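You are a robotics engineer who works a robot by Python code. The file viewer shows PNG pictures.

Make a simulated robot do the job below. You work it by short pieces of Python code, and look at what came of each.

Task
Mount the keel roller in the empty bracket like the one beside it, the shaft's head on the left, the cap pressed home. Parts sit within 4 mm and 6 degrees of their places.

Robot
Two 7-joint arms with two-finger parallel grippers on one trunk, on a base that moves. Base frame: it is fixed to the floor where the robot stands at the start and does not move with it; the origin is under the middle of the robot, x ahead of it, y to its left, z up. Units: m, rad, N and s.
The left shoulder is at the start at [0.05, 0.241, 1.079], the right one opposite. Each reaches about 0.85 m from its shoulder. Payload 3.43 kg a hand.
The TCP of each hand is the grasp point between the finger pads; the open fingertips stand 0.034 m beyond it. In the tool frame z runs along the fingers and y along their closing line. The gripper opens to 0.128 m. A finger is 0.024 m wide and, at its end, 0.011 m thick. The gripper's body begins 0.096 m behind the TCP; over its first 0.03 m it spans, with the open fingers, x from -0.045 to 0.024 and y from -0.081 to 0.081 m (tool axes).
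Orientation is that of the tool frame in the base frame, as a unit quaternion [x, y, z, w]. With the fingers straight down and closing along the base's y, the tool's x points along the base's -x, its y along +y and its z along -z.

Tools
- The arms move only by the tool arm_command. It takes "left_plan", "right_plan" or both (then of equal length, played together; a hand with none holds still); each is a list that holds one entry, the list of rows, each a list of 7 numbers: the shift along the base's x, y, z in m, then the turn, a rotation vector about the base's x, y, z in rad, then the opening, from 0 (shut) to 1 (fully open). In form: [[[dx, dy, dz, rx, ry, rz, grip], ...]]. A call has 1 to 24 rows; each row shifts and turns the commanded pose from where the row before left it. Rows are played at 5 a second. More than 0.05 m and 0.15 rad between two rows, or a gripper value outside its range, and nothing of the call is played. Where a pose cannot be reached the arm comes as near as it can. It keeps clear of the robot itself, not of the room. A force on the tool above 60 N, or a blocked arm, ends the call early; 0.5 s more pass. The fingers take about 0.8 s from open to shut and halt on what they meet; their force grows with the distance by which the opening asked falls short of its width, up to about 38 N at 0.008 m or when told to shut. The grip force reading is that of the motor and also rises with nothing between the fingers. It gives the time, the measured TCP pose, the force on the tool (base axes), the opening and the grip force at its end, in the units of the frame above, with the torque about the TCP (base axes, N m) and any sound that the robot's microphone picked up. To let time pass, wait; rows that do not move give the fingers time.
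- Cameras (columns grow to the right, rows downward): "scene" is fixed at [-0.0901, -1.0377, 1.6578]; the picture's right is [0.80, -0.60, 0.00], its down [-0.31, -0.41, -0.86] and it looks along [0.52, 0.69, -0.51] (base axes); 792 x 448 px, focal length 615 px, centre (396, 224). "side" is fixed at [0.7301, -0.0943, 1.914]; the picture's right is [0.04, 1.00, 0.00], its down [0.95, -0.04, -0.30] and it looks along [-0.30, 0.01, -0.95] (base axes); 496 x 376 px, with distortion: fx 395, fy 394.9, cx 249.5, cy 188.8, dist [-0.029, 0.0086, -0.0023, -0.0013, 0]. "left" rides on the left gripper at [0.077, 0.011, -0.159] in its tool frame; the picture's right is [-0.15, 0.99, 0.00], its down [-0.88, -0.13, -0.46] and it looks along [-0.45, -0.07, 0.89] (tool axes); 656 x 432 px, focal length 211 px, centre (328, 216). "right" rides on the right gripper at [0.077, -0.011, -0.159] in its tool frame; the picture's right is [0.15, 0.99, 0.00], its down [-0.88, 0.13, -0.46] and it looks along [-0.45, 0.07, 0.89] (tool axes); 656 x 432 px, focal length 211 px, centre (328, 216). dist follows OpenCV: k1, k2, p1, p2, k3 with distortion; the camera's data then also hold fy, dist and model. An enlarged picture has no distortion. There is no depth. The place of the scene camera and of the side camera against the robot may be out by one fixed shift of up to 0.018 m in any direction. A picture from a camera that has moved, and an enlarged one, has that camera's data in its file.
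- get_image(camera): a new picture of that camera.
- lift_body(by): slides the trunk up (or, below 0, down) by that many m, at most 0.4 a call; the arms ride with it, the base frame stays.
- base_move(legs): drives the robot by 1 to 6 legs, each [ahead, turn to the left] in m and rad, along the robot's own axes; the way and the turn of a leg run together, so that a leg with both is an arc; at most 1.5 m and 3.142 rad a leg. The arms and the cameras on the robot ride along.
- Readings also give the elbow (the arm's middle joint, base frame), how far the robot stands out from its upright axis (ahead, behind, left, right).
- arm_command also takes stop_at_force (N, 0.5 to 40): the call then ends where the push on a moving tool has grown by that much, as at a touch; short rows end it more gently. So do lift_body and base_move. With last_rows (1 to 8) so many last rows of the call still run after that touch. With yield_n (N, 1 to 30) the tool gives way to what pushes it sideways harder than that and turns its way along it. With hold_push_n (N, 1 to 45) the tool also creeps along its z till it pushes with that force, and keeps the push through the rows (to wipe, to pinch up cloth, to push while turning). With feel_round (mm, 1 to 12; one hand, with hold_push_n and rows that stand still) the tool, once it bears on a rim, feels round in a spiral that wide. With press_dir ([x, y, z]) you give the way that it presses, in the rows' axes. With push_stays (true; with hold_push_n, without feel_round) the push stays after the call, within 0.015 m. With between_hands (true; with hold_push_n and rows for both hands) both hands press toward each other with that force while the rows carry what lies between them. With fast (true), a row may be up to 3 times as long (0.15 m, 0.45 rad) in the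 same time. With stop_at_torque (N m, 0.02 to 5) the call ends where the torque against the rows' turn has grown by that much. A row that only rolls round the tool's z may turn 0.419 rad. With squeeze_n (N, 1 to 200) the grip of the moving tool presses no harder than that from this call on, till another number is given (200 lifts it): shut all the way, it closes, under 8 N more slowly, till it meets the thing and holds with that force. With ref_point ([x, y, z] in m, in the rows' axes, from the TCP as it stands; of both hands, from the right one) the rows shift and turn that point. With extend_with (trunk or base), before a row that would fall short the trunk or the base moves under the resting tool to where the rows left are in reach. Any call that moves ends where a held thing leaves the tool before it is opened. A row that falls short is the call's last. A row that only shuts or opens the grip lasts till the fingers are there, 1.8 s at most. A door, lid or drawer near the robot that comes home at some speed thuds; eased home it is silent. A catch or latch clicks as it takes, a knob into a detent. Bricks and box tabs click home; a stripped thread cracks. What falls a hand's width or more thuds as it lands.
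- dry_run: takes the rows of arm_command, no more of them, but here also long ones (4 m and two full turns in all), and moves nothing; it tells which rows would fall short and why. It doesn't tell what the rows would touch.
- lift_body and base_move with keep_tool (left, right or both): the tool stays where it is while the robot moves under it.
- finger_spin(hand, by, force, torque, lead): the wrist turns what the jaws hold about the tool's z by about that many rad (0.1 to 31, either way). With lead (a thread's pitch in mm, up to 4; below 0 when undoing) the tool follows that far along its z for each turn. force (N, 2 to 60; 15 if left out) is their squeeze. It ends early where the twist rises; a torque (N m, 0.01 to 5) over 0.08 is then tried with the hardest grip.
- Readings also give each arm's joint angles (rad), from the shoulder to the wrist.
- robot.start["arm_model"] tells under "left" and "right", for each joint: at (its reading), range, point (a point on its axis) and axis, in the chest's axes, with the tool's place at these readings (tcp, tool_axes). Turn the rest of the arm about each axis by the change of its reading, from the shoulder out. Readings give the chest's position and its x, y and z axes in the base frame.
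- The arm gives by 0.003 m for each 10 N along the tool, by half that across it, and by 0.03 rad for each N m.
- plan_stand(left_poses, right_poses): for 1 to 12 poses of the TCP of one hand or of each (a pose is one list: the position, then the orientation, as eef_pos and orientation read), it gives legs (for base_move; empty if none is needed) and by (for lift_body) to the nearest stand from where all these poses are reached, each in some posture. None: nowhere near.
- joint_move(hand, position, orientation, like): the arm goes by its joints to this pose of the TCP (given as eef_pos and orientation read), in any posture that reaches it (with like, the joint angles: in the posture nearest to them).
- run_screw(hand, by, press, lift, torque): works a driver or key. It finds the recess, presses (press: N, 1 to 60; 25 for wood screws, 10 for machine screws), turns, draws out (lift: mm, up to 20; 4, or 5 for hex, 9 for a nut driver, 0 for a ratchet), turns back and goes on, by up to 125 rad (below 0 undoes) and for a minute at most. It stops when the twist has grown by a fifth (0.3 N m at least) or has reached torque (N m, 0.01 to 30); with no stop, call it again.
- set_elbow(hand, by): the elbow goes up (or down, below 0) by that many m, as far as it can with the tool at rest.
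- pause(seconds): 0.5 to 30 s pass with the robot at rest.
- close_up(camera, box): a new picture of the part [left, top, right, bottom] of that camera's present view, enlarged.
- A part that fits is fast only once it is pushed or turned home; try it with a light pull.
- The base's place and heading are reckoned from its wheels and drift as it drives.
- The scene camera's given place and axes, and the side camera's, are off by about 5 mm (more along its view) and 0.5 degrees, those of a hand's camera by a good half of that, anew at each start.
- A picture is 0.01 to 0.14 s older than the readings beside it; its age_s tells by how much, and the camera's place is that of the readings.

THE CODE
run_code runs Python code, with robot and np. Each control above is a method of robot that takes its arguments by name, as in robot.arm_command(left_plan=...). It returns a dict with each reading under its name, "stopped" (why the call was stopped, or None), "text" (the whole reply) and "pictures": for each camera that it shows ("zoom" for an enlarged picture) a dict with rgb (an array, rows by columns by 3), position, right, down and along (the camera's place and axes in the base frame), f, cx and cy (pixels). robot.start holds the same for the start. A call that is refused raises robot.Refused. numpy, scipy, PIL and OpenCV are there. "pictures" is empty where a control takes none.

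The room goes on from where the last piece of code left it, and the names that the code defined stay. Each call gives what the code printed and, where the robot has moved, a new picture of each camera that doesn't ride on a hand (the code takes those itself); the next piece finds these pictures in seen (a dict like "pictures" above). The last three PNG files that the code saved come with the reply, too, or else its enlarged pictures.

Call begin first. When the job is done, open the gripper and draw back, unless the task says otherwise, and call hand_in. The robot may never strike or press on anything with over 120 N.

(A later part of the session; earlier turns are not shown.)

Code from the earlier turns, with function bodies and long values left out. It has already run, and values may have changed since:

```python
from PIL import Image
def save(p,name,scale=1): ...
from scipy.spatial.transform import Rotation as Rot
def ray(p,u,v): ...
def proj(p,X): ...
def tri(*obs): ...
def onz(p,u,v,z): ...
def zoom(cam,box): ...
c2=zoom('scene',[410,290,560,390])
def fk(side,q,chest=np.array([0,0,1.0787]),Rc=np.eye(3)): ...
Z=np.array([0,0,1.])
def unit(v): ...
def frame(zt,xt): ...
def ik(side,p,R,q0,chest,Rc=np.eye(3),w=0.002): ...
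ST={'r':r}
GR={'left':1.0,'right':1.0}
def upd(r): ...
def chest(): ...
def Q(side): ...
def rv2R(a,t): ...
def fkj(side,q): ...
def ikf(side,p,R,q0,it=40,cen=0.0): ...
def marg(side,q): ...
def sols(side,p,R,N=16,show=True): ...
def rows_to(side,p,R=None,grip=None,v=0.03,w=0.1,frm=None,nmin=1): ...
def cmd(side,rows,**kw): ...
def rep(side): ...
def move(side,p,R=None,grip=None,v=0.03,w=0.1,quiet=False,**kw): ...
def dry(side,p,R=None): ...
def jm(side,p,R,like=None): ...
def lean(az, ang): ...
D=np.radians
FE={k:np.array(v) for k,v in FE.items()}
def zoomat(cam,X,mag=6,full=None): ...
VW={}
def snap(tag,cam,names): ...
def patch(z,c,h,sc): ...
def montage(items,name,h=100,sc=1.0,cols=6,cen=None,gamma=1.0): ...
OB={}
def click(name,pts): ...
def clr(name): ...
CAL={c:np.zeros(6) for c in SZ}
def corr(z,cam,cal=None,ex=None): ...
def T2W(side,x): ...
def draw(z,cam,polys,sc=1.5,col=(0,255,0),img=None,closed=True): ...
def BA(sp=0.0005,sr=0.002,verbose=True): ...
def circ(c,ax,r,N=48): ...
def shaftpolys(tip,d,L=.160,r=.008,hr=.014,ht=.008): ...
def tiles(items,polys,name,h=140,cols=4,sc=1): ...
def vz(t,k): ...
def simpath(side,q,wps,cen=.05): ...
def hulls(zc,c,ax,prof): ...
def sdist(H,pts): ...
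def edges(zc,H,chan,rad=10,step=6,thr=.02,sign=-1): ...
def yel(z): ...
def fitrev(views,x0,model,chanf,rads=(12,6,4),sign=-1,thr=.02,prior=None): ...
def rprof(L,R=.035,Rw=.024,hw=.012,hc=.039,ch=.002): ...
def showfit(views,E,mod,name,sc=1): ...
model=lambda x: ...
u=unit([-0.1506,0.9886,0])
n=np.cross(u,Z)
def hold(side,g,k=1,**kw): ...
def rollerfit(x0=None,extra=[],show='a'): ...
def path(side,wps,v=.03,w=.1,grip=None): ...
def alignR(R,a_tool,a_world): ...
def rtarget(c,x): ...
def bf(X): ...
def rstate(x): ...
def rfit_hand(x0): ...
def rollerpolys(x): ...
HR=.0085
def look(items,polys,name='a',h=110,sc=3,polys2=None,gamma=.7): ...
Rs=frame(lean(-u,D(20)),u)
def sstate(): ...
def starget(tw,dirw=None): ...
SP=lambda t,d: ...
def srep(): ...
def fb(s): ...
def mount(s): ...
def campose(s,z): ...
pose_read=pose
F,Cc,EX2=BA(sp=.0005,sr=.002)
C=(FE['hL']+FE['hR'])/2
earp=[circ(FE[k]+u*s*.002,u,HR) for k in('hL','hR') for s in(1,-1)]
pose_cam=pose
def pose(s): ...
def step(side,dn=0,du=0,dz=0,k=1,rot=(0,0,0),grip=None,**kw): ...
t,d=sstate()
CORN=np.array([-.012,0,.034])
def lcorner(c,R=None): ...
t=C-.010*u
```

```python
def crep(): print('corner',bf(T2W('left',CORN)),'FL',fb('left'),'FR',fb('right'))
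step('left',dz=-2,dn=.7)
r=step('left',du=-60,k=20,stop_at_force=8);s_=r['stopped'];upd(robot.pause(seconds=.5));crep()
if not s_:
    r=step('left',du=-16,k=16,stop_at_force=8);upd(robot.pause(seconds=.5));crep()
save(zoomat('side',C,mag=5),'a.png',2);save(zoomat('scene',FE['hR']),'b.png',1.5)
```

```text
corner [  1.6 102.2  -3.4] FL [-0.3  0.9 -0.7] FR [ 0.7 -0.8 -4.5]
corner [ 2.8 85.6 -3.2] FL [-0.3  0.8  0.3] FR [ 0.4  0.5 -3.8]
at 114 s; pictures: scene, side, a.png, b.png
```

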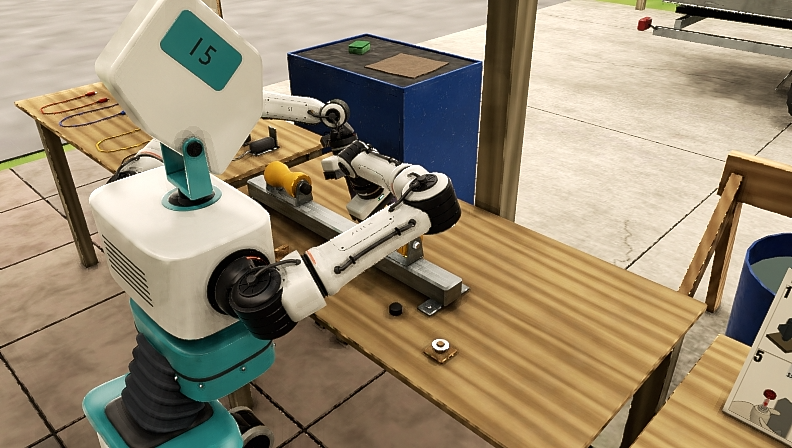

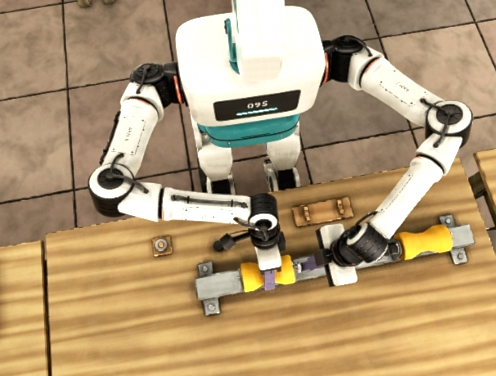

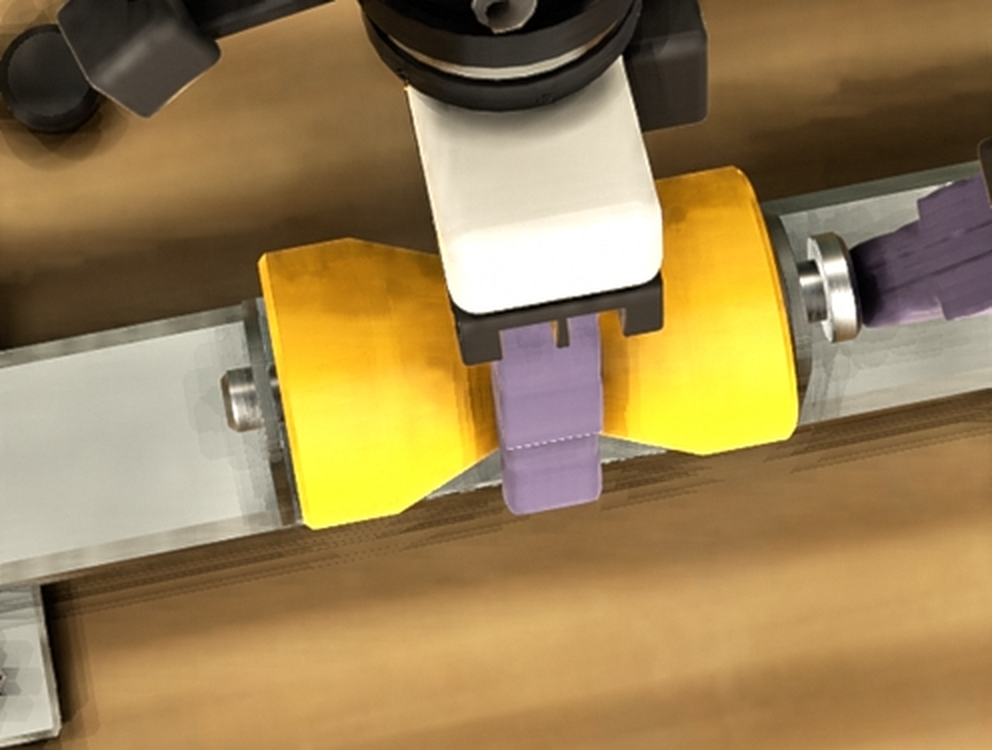

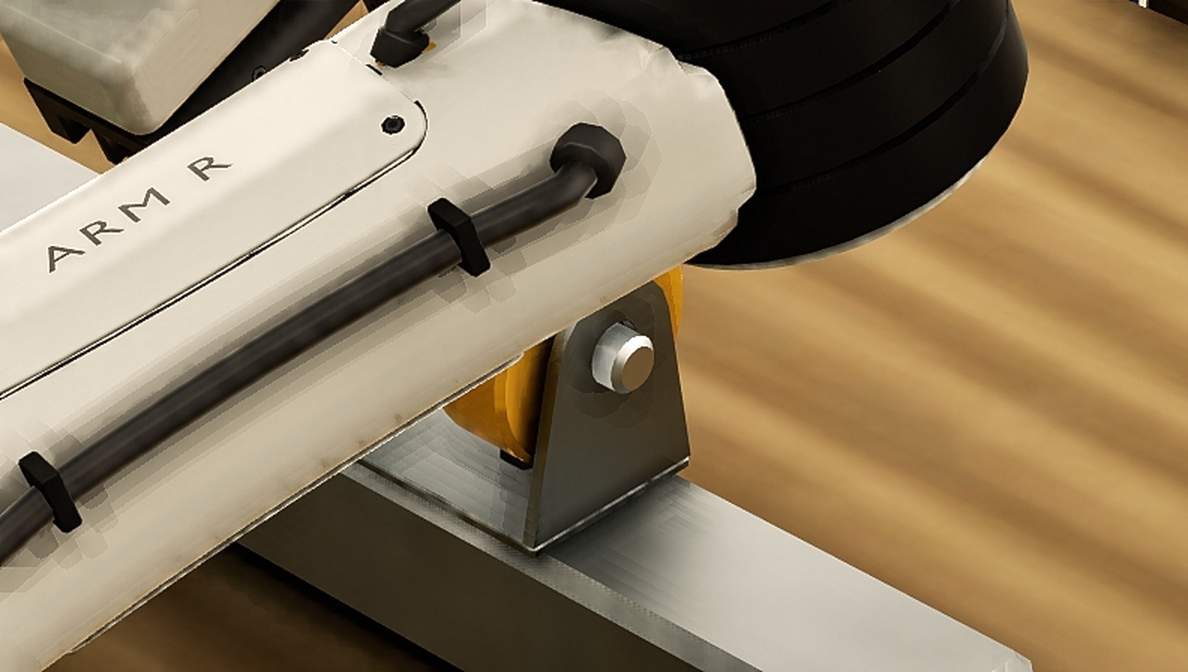

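```python
r=step('left',du=-12,dn=-1.5,k=15,stop_at_force=5);upd(robot.pause(seconds=.5));crep()
hold('right',.39);hold('right',.52);crep()
p,R=pose('right')
move('right',p-.075*R[:,2],R,v=.015);crep()
save(zoomat('side',C,mag=5),'a.png',2);save(zoomat('right',FE['hR'],mag=4),'b.png',1.5)
```

```text
STOPPED stopped in row 15 (left hand): the force on the tool changed by as much as was asked; the commanded pose now lies on the row's line, as far along as the tool got
corner [ 0.4 78.2 -3.2] FL [-0.2  1.9 -0.5] FR [-0.2 -0.3 -4.3]
right t 118.4 p [ 0.6387 -0.0551  0.9209] z [ 0.4201  0.0541 -0.9058] x [ 0.1388 -0.9903  0.0052] F [0.5, -0.4, 0.2] T [-0.03, 0.03, 0.04] w 0.05 g 0.1 q [ 1.91  0.33 -1.78  1.75  1.44 -1.34 -0.14]
right t 119.1 p [ 0.6387 -0.0553  0.9203] z [ 0.4203  0.054  -0.9058] x [ 0.1388 -0.9903  0.0053] F [-0.2, -0.1, -0.3] T [0.01, 0.01, -0.05] w 0.0668 g 0.0 q [ 1.91  0.33 -1.78  1.74  1.44 -1.34 -0.14]
corner [ 0.7 78.2 -3.4] FL [-0.2  2.4  0.4] FR [-0.2 -0.1 -0.3]
right t 120.7 p [ 0.6065 -0.0585  0.9887] z [ 0.4192  0.0555 -0.9062] x [ 0.1388 -0.9903  0.0035] F [-0.3, 0.6, 0.2] T [0.01, 0.02, 0.03] w 0.0668 g 0.2 q [ 2.02  0.35 -1.67  1.8   1.56 -1.47 -0.14]
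corner [ 0.6 78.2 -3.4] FL [0.1 2.  0.1] FR [-0.2  0.6  0.2]
at 121 s; pictures: scene, side, a.png, b.png
```

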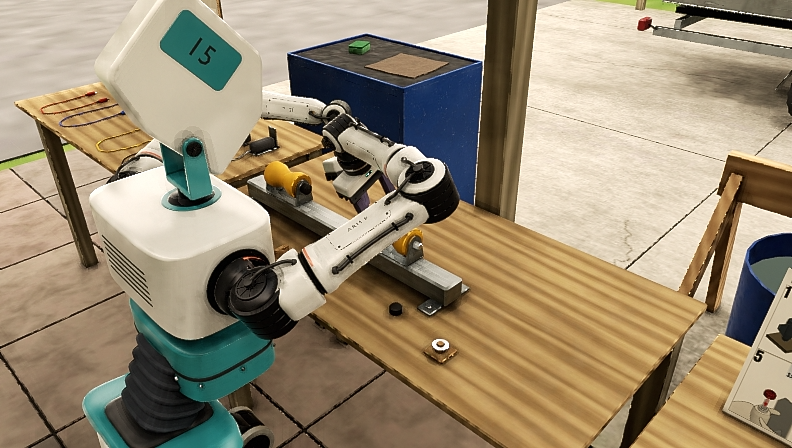

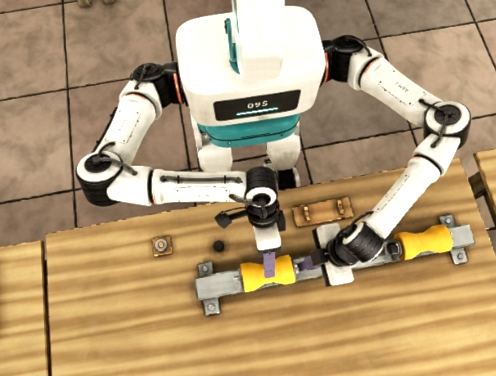

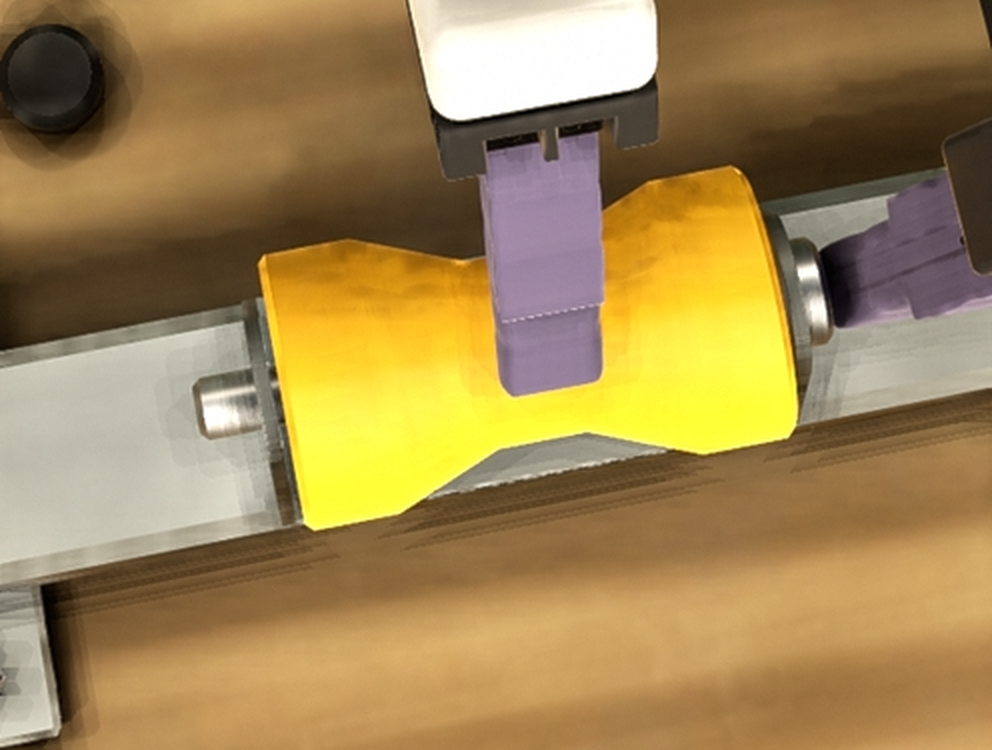

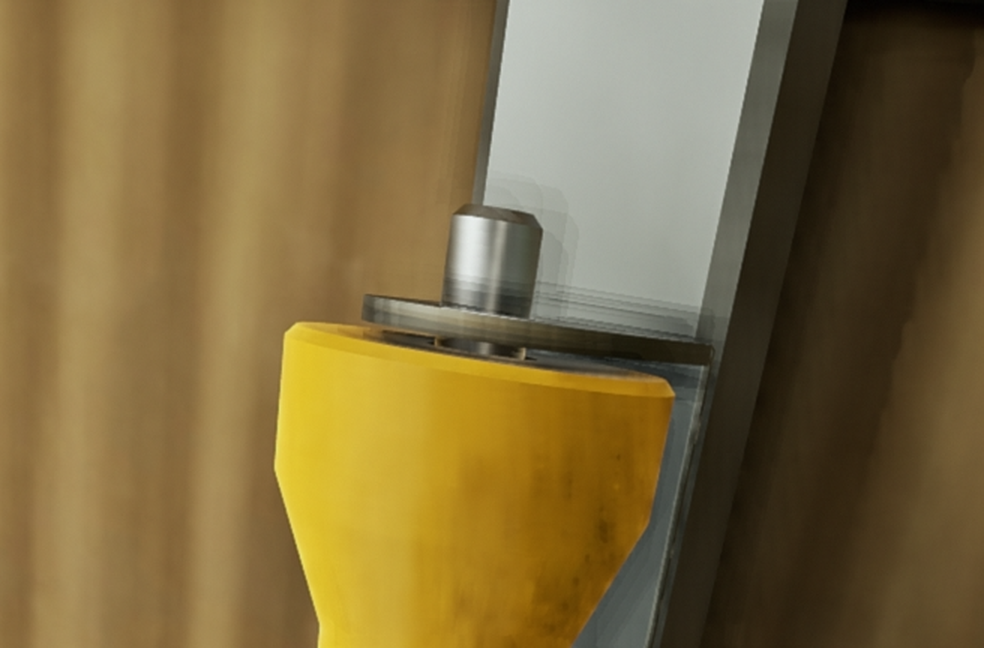

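```python
zt0=zoomat('side',FE['hR']);zt1=zoomat('right',FE['hR'],mag=5)
move('right',np.array([.56,-.36,1.04]),frame(lean(n,D(10)),-u),grip=.45)
Rw=frame(-Z,u);Rc=frame(u,Z)
p=np.array([.55,-.37,1.02]);q,e=ikf('right',p,Rw,[1.9,1.2,-1.8,1.8,-1.2,1.6,-0.7],cen=.05);print(q,e)
simpath('right',q,[(FE['peg']+.03*Z,Rw),(FE['peg']+.12*Z,Rw),(C-.2*u+.03*Z,Rc),(C-.1*u,Rc)])
```

```text
right t 123.5 p [ 0.5607 -0.361   1.0404] z [ 0.1745  0.0303 -0.9842] x [ 0.1534 -0.9882 -0.0032] F [0.0, -0.4, -0.5] T [-0.02, -0.02, 0.03] w 0.0579 g 0.1 q [ 2.16  1.19 -1.6   1.95  1.86 -1.84 -0.81]
[ 2.4506  1.1223 -2.0559  1.8711 -1.1349  1.7759 -0.8935] 4.030727831096829e-07
[ 0.546 -0.342  0.855] [ 1.78  1.21 -1.76  2.08 -1.5   1.54 -0.74] marg 0.26 err 0.0 elbow z min 1.1
[ 0.546 -0.342  0.945] [ 2.09  1.17 -1.83  2.02 -1.29  1.68 -0.76] marg 0.32 err 0.0 elbow z min 1.11
[ 0.674 -0.252  0.94 ] [ 1.04  0.9  -1.09  1.03 -0.3   1.53 -1.69] marg 0.37 err 0.0 elbow z min 0.98
[ 0.659 -0.154  0.91 ] [ 0.94  0.8  -1.05  1.22 -0.38  1.27 -1.68] marg 0.55 err 0.0 elbow z min 0.95
at 123 s; pictures: scene, side, 380_zoom.png, 382_zoom.png
```

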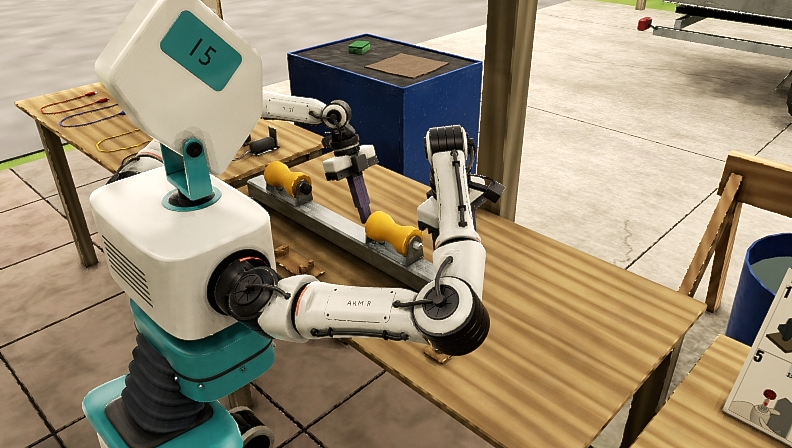

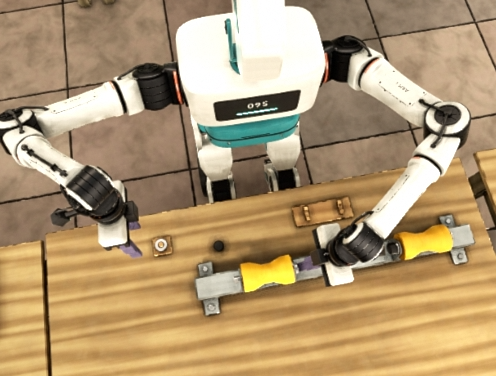

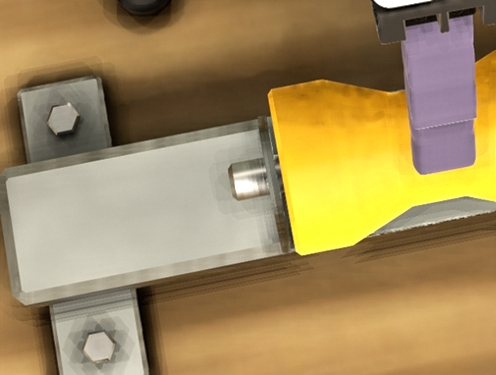

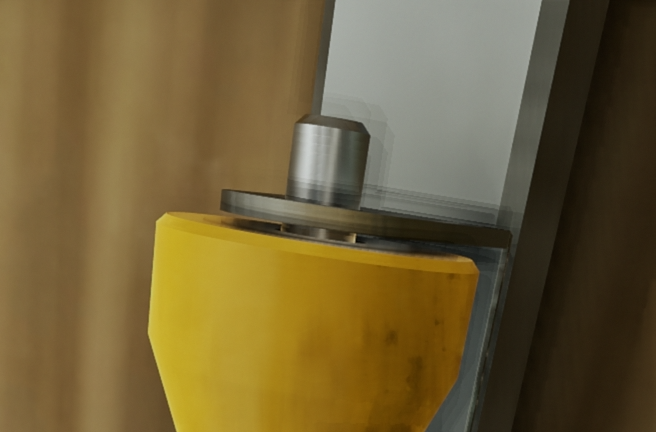

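```python
zsc_tip=zoomat('scene',FE['hR'])
jm('right',p,Rw,q)
pk=FE['peg']
move('right',pk+[0,0,.06],Rw,grip=.38);upd(robot.pause(seconds=.5))
wc=pk-Z*.0058
WP=lambda c,a:[circ(c+a*.0015,a,.017),circ(c-a*.0015,a,.017),circ(c+a*.0015,a,.0087)]
look([('right',wc)],WP(wc,Z)+[circ(pk,Z,.0058)],'a',h=165,sc=2,gamma=1)
Image.fromarray(patch({'rgb':draw(c2,'scene',WP(wc,Z)+[circ(pk,Z,.0058)],sc=6)},proj(corr(c2,'scene'),wc)*6,300,1)).save('b.png')
stip=C-.0865*u-.0005*Z
TP=lambda t:[circ(t,u,.0062),circ(t+.0018*u,u,.008)]
tiles([(zt0,'side',stip),(zsc_tip,'scene',stip)],TP(stip),'c',h=250,cols=2,sc=6)
```

```text
right t 129.0 p [ 0.5496 -0.3696  1.0212] z [ 0.0017 -0.0001 -1.    ] x [-0.1513  0.9885 -0.0004] F [0.7, 0.5, 0.6] T [-0.04, 0.01, 0.05] w 0.0579 g 0.0 q [ 2.51  1.11 -2.14  1.87 -1.12  1.74 -0.91]
right t 130.5 p [ 0.5445 -0.3426  0.884 ] z [-0.0001 -0.0003 -1.    ] x [-0.1501  0.9887 -0.0003] F [0.1, 0.5, -0.7] T [0.0, -0.01, -0.01] w 0.049 g 0.0 q [ 2.21  1.14 -2.18  2.07 -1.36  1.44 -0.76]
at 131 s; pictures: scene, side, a.png, b.png, c.png
```

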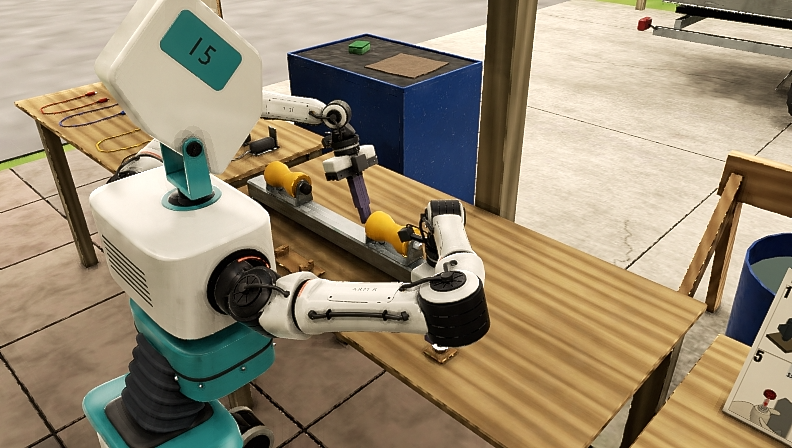

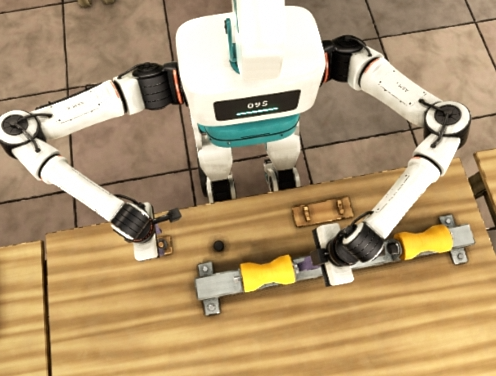

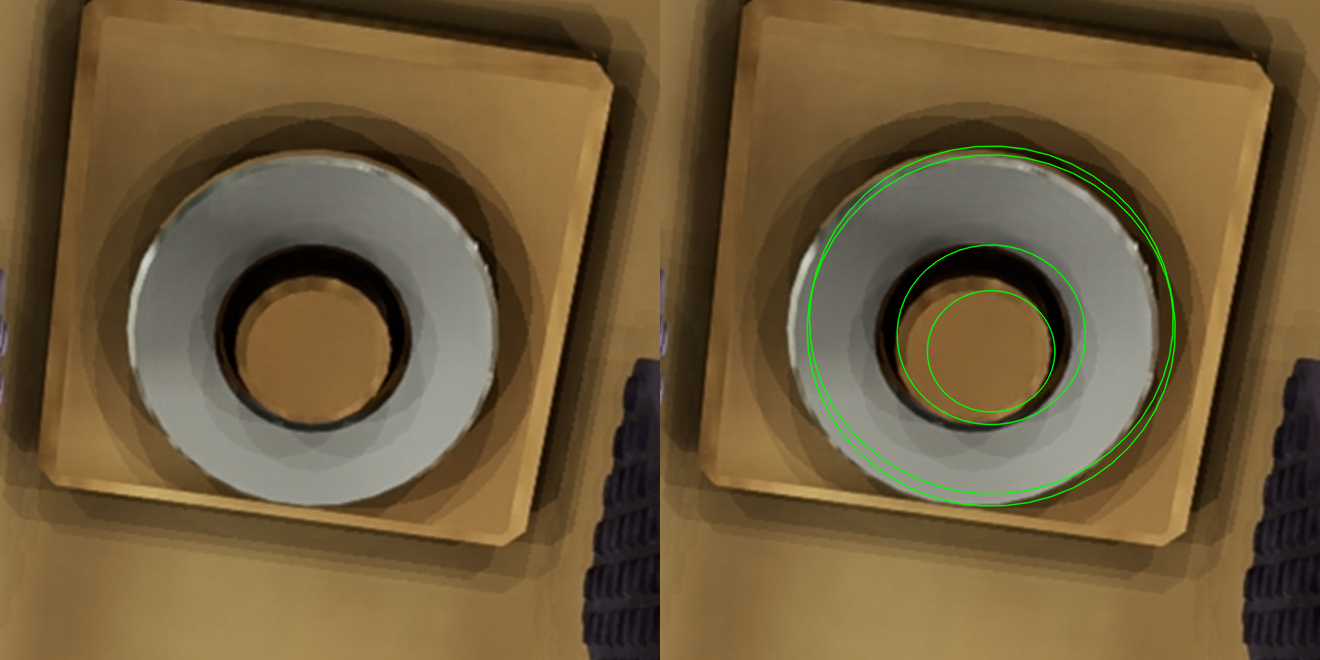

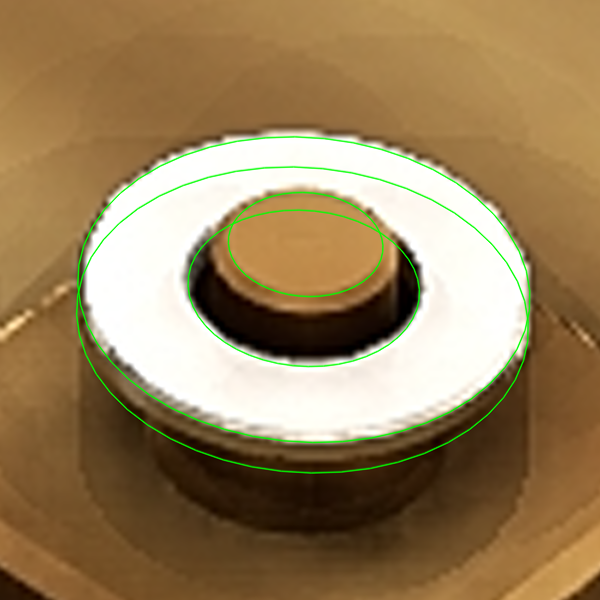

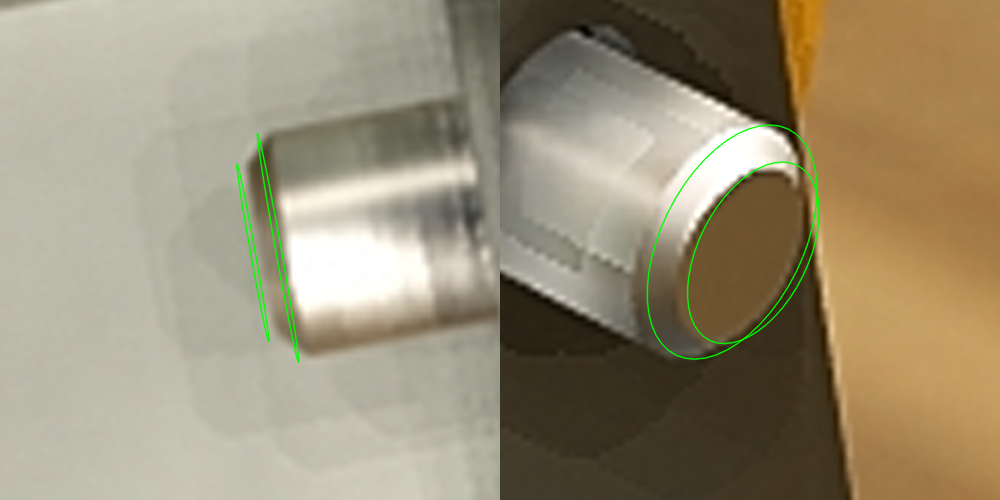

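```python
snap('R8','right',['peg']);z=VW['R8']['z']['peg'];OB[('R8','peg')]=proj(corr(z,'right'),pk)+np.array([314-331,352-351])/2
F,Cc,EX=BA(verbose=False);print({k:np.round((F[k]-FE[k])*1000,1) for k in F});print(Cc['right'],EX['R8'])
FE.update(F);CAL.update(Cc);C=(FE['hL']+FE['hR'])/2;earp=[circ(FE[k]+u*s*.002,u,HR) for k in('hL','hR') for s in(1,-1)]
wc=FE['peg']-Z*.0053;print(wc)
WP=lambda c,a:[circ(c+a*.00125,a,.017),circ(c-a*.00125,a,.017),circ(c+a*.00125,a,.0088)]
pw=wc+Z*.0295
move('right',pw+.008*Z,Rw,grip=.33,v=.01)
move('right',pw,Rw,v=.003,stop_at_force=4);upd(robot.pause(seconds=.5));p,R=pose('right');print('washer in tool',R.T@(wc-p))
def FP(s): 
    w=ST['r'][s+'_width'];p,R=pose(s);return [p+np.array([[.0117,sg*(w/2+.0005),.02],[.0117,sg*(w/2+.0005),.034],[-.0117,sg*(w/2+.0005),.034],[-.0117,sg*(w/2+.0005),.02]])@R.T for sg in(1,-1)]
look([('right',wc)],WP(wc,Z),'a',h=200,sc=1.6,gamma=1,polys2=FP('right'))
look([('scene',wc)],WP(wc,Z),'b',h=110,sc=3,gamma=1,polys2=FP('right'))
```

```text
{'bL': array([-0.2, -0. ,  0.1]), 'bR': array([-0.2, -0.1,  0.1]), 'cap': array([-0.4, -0.1,  0.1]), 'fF': array([-0.3, -0.2,  0. ]), 'fN': array([-0.3, -0.2,  0.1]), 'hL': array([-0.1,  0. ,  0.1]), 'hR': array([-0.2, -0.1,  0.1]), 'peg': array([-0.5, -0.2,  0.1]), 'rol': array([-0.4, -0.3,  0. ])}
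[ 0.0033  0.0005  0.0018  0.0007 -0.0013  0.0024] [ 0.0004  0.0001 -0.      0.0005 -0.0014  0.0005]
[ 0.5452 -0.3423  0.8203]
right t 132.0 p [ 0.5459 -0.3434  0.8563] z [ 0.0003  0.0006 -1.    ] x [-0.1511  0.9885  0.0006] F [0.3, -1.3, 0.7] T [-0.01, -0.04, 0.01] w 0.042 g 0.0 q [ 2.1   1.16 -2.14  2.08 -1.43  1.41 -0.75]
right t 132.9 p [ 0.5455 -0.3417  0.8508] z [ 0.001  -0.0011 -1.    ] x [-0.1534  0.9882 -0.0012] F [0.7, 0.0, -0.2] T [-0.03, 0.0, -0.01] w 0.042 g 0.0 q [ 2.08  1.16 -2.14  2.08 -1.44  1.39 -0.74]
washer in tool [-0.0006 -0.0003  0.0306]
at 133 s; pictures: scene, side, a.png, b.png
```

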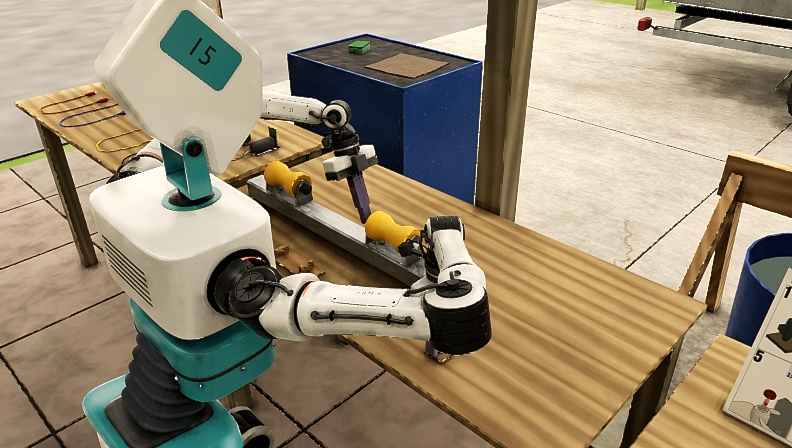

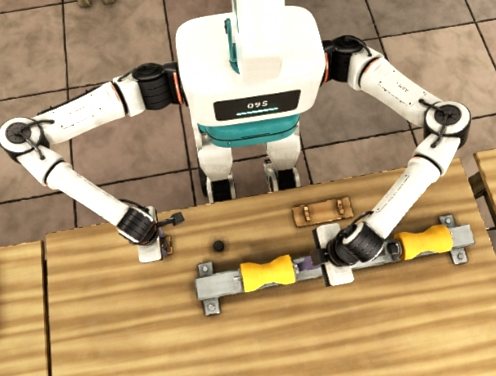

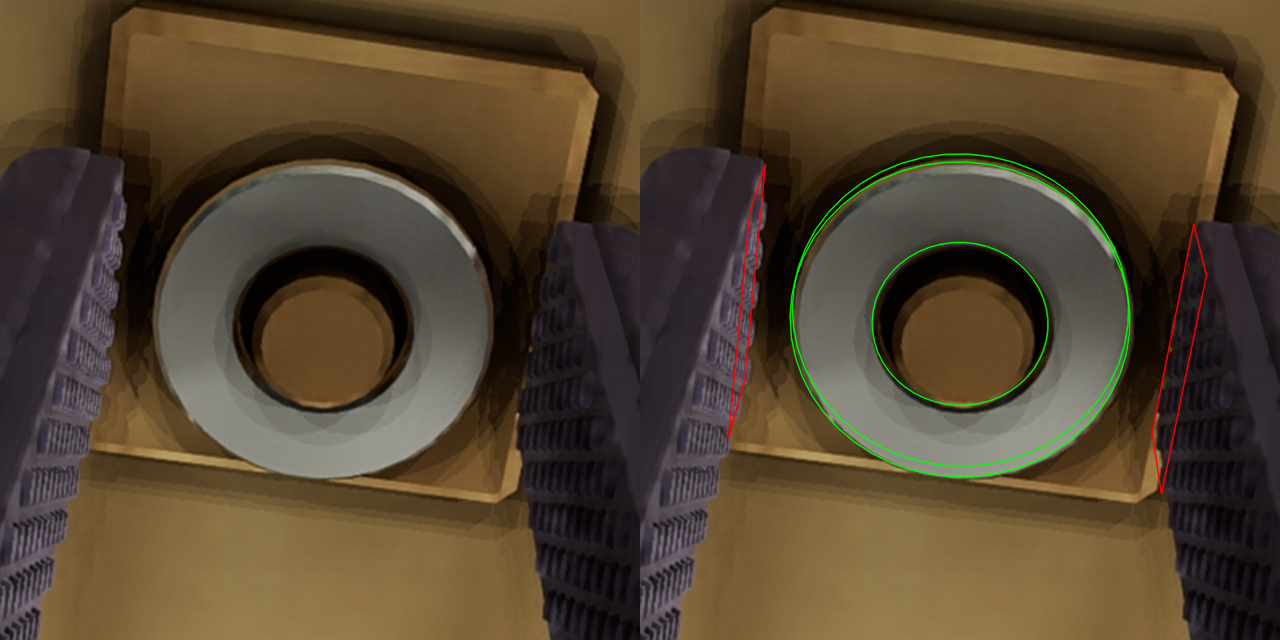

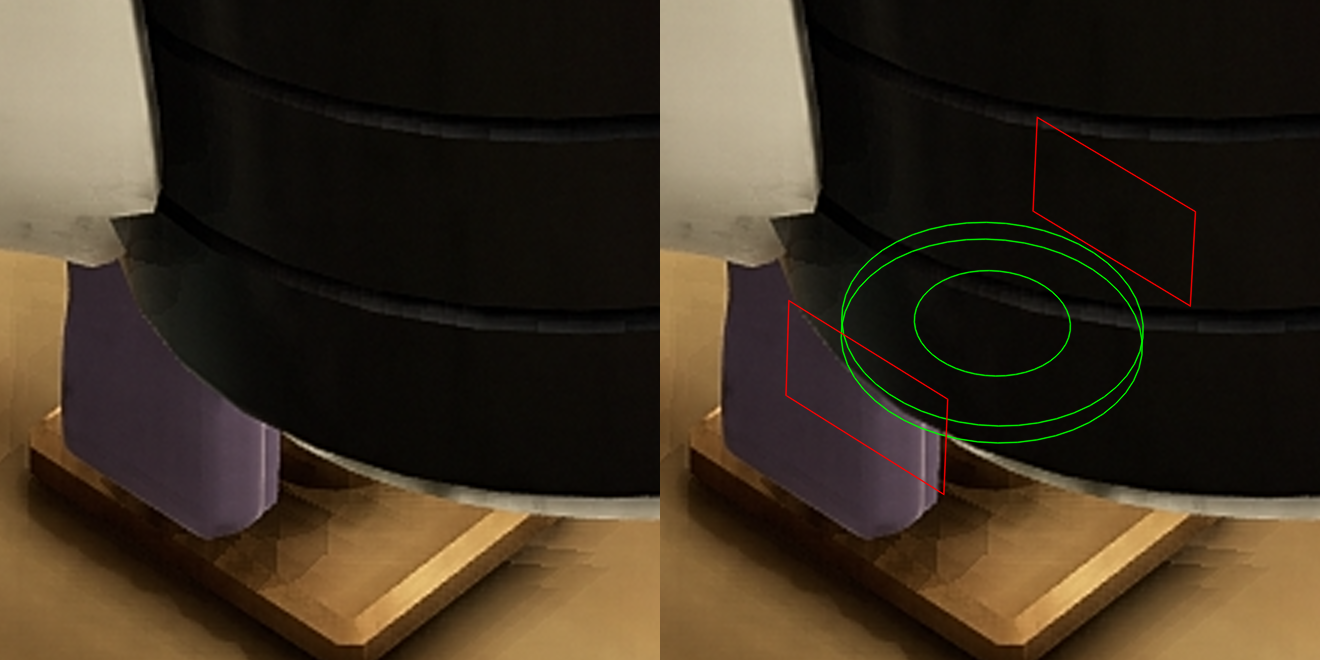

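```python
step('right',dz=-1.0)
hold('right',0.,2,squeeze_n=20);upd(robot.pause(seconds=.5))
p,R=pose('right');wT=R.T@(wc-p);print(wT)
step('right',dz=12,k=6,stop_at_force=5);step('right',dz=40,k=3);upd(robot.pause(seconds=.5));rep('right')
wT[1]=0
look([('right',T2W('right',wT))],WP(T2W('right',wT),-pose('right')[1][:,2]),'a',h=200,sc=1.6,gamma=1,polys2=FP('right'))
```

```text
right t 135.1 p [ 0.5467 -0.3408  0.85  ] z [-0.0037 -0.0052 -1.    ] x [-0.1465  0.9892 -0.0046] F [-1.0, -0.2, 0.6] T [-0.01, 0.01, 0.02] w 0.033 g 17.1 q [ 2.08  1.15 -2.14  2.08 -1.44  1.4  -0.74]
[-0.0011 -0.0016  0.0298]
right t 138.7 p [ 0.5463 -0.34    0.9027] z [-0.0034 -0.0049 -1.    ] x [-0.1468  0.9892 -0.0044] F [-0.4, 0.5, -0.6] T [-0.04, 0.01, 0.04] w 0.033 g 17.3 q [ 2.16  1.15 -2.06  2.05 -1.34  1.52 -0.75]
at 139 s; pictures: scene, side, a.png
```

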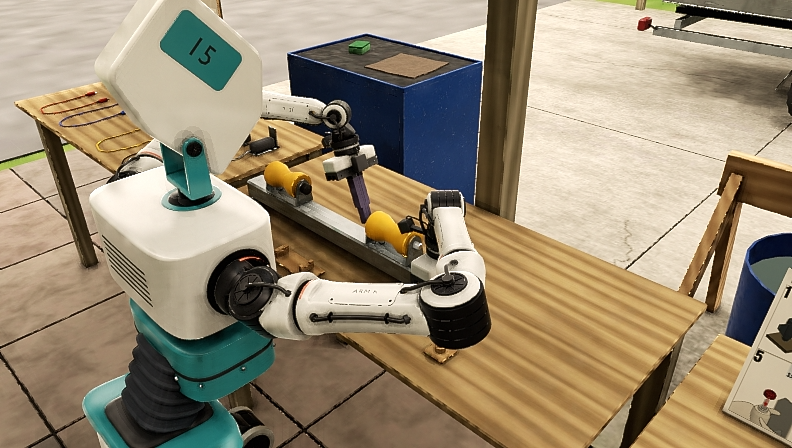

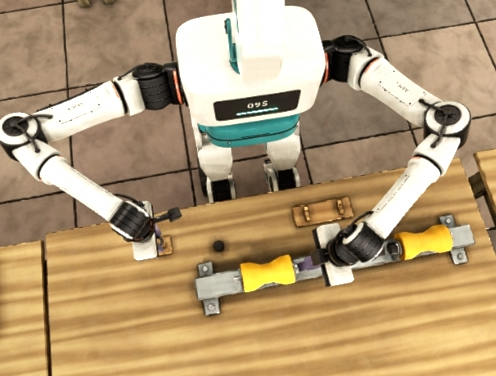

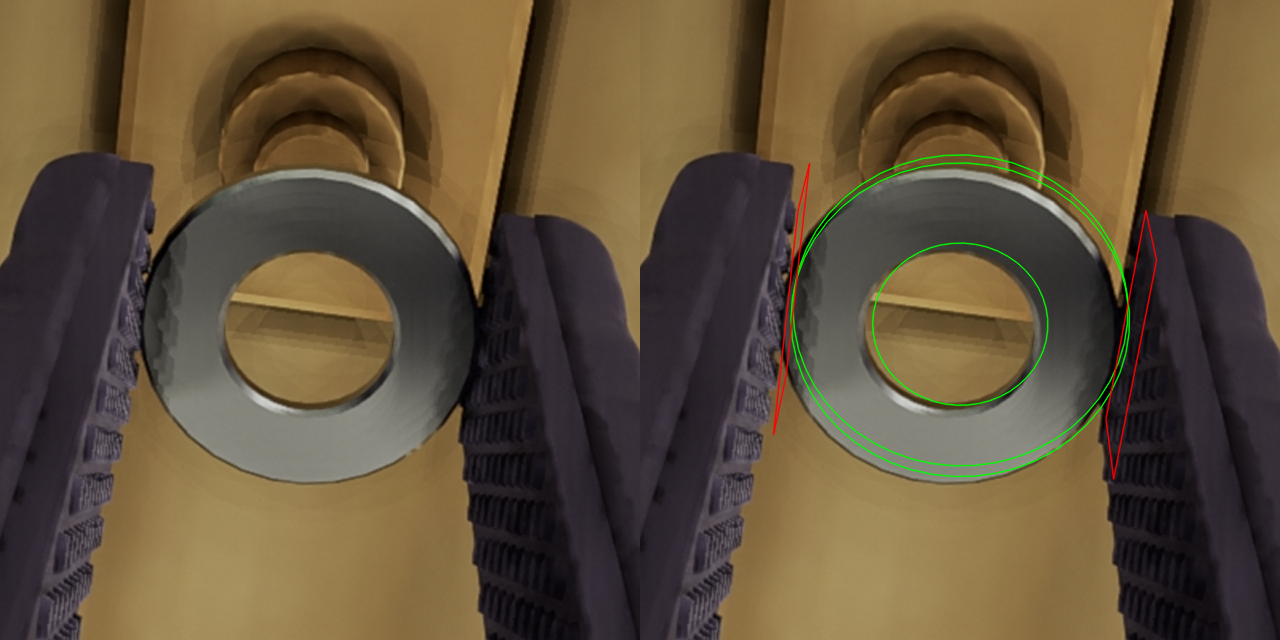

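```python
wT=np.array([-.0012,-.0003,.0298])
def rt(c,T,R=None): R=Rc if R is None else R;return c-R@T,R
stip=C-.0857*u-.0005*Z-.0002*n
W=[(np.array([.56,-.34,.97]),Rw),(C-.2*u+.04*Z,Rc),rt(stip-.015*u,wT)]
print(robot.dry_run(right_plan=[path('right',W,v=.1,w=.3)])['text'])
move('right',*W[0]);move('right',*W[1],w=.08);print(ST['r']['right_elbow'])
move('right',*W[2],v=.012);upd(robot.pause(seconds=.6));print(ST['r']['right_elbow'],bf(T2W('right',wT)),fb('left'))
def wlook():
    c=T2W('right',wT);a=-pose('right')[1][:,2]
    look([('right',c)],WP(c,a),'a',h=200,sc=1.6,gamma=1,polys2=TP(stip))
    look([('side',c)],WP(c,a),'b',h=80,sc=4,gamma=1,polys2=TP(stip))
    look([('scene',c)],WP(c,a),'c',h=80,sc=4,gamma=.8,polys2=TP(stip))
wlook()
```

```text
every row is in reach
right t 139.8 p [ 0.5595 -0.3409  0.9695] z [ 0.0037  0.0034 -1.    ] x [-0.1559  0.9878  0.0028] F [-0.4, 0.5, -0.2] T [0.03, 0.02, 0.02] w 0.033 g 17.6 q [ 2.26  1.1  -1.99  1.93 -1.22  1.66 -0.81]
right t 144.1 p [ 0.6745 -0.2536  0.9486] z [-0.1587  0.9873  0.0025] x [ 0.0016 -0.0022  1.    ] F [-0.8, -0.4, -0.2] T [-0.03, 0.0, -0.01] w 0.033 g 17.6 q [ 1.38  0.93 -1.72  1.02  0.08  1.52 -1.88]
[0.4258, -0.5289, 1.0385]
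right t 145.9 p [ 0.6626 -0.1826  0.9092] z [-0.1485  0.9889  0.0016] x [ 0.0027 -0.0012  1.    ] F [0.0, -0.8, -0.3] T [0.02, -0.05, 0.02] w 0.033 g 16.9 q [ 1.34  0.87 -1.75  1.16  0.11  1.31 -1.97]
[0.4367, -0.5131, 1.0221] [ -0.7 -99.9  -1.7] [-0.4  2.7 -0.2]
at 147 s; pictures: scene, side, a.png, b.png, c.png
```

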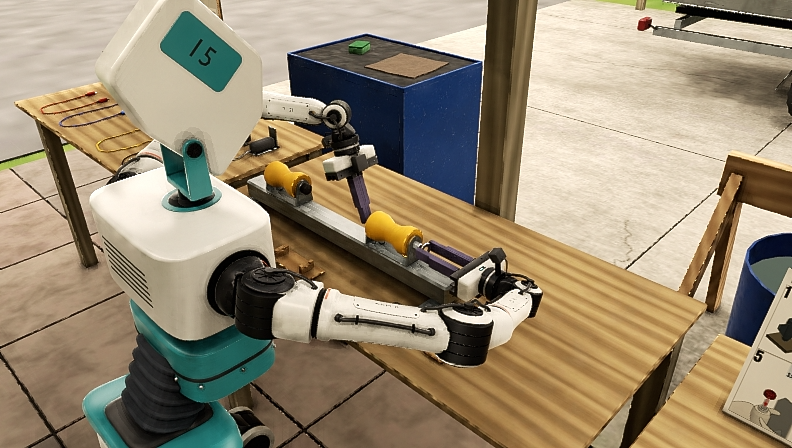

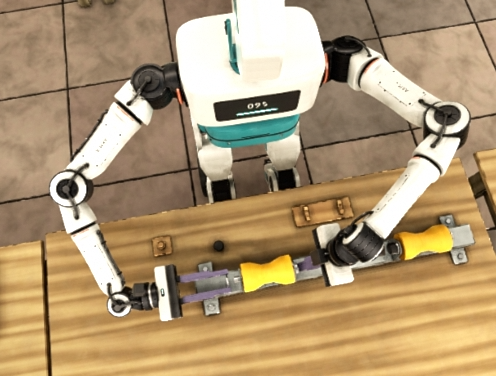

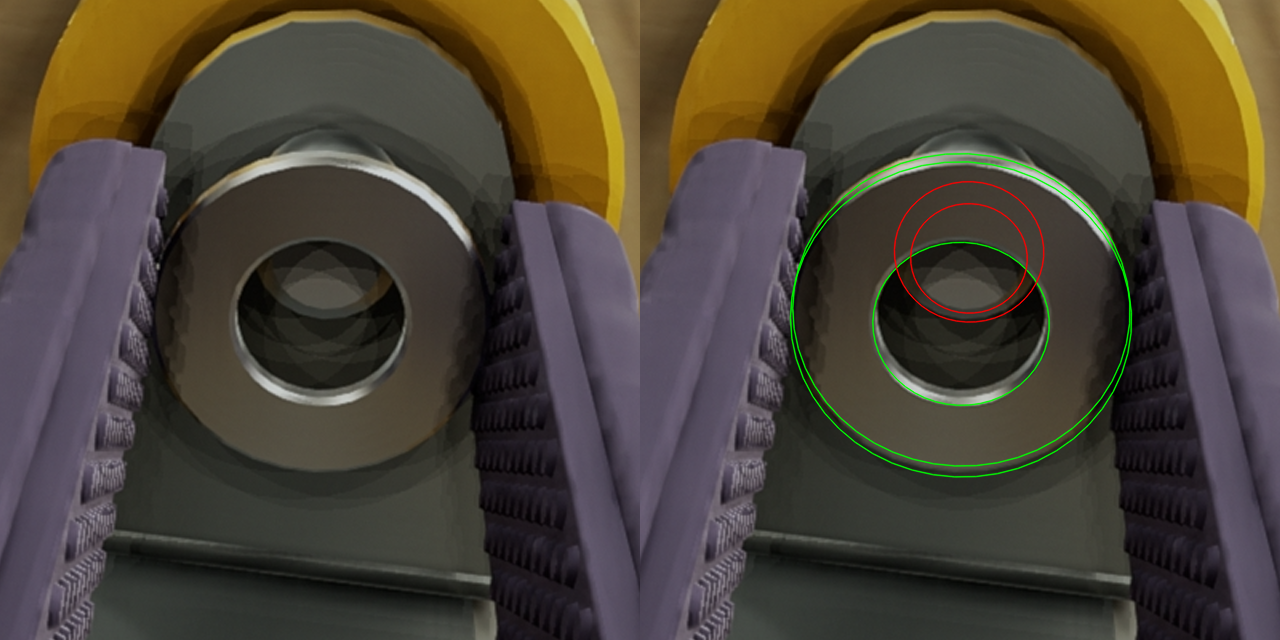

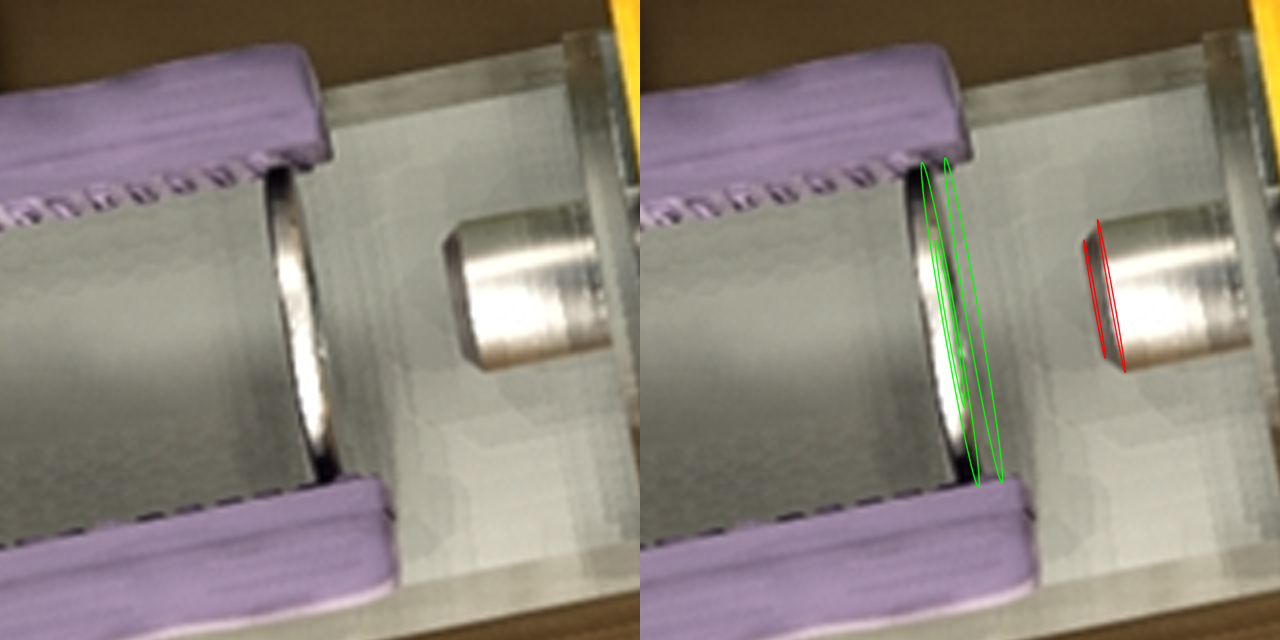

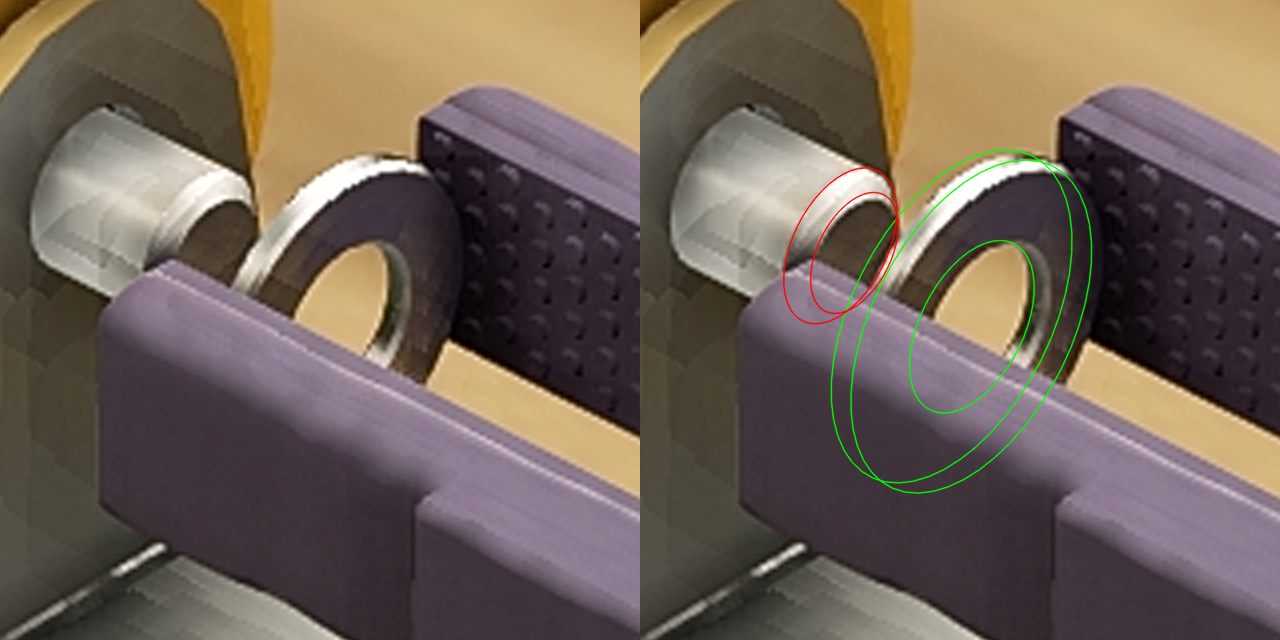

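```python
wT=np.array([-.0006,-.0003,.028])
step('right',du=13,dz=.9,dn=.2,k=6,stop_at_force=4);upd(robot.pause(seconds=.6));print(bf(T2W('right',wT)),fb('right'),fb('left'));wlook()
```

```text
[ -1.1 -88.6   1.3] [-0.1  1.3 -0.1] [-1.3  1.7 -0.1]
at 149 s; pictures: scene, side, a.png, b.png, c.png
```

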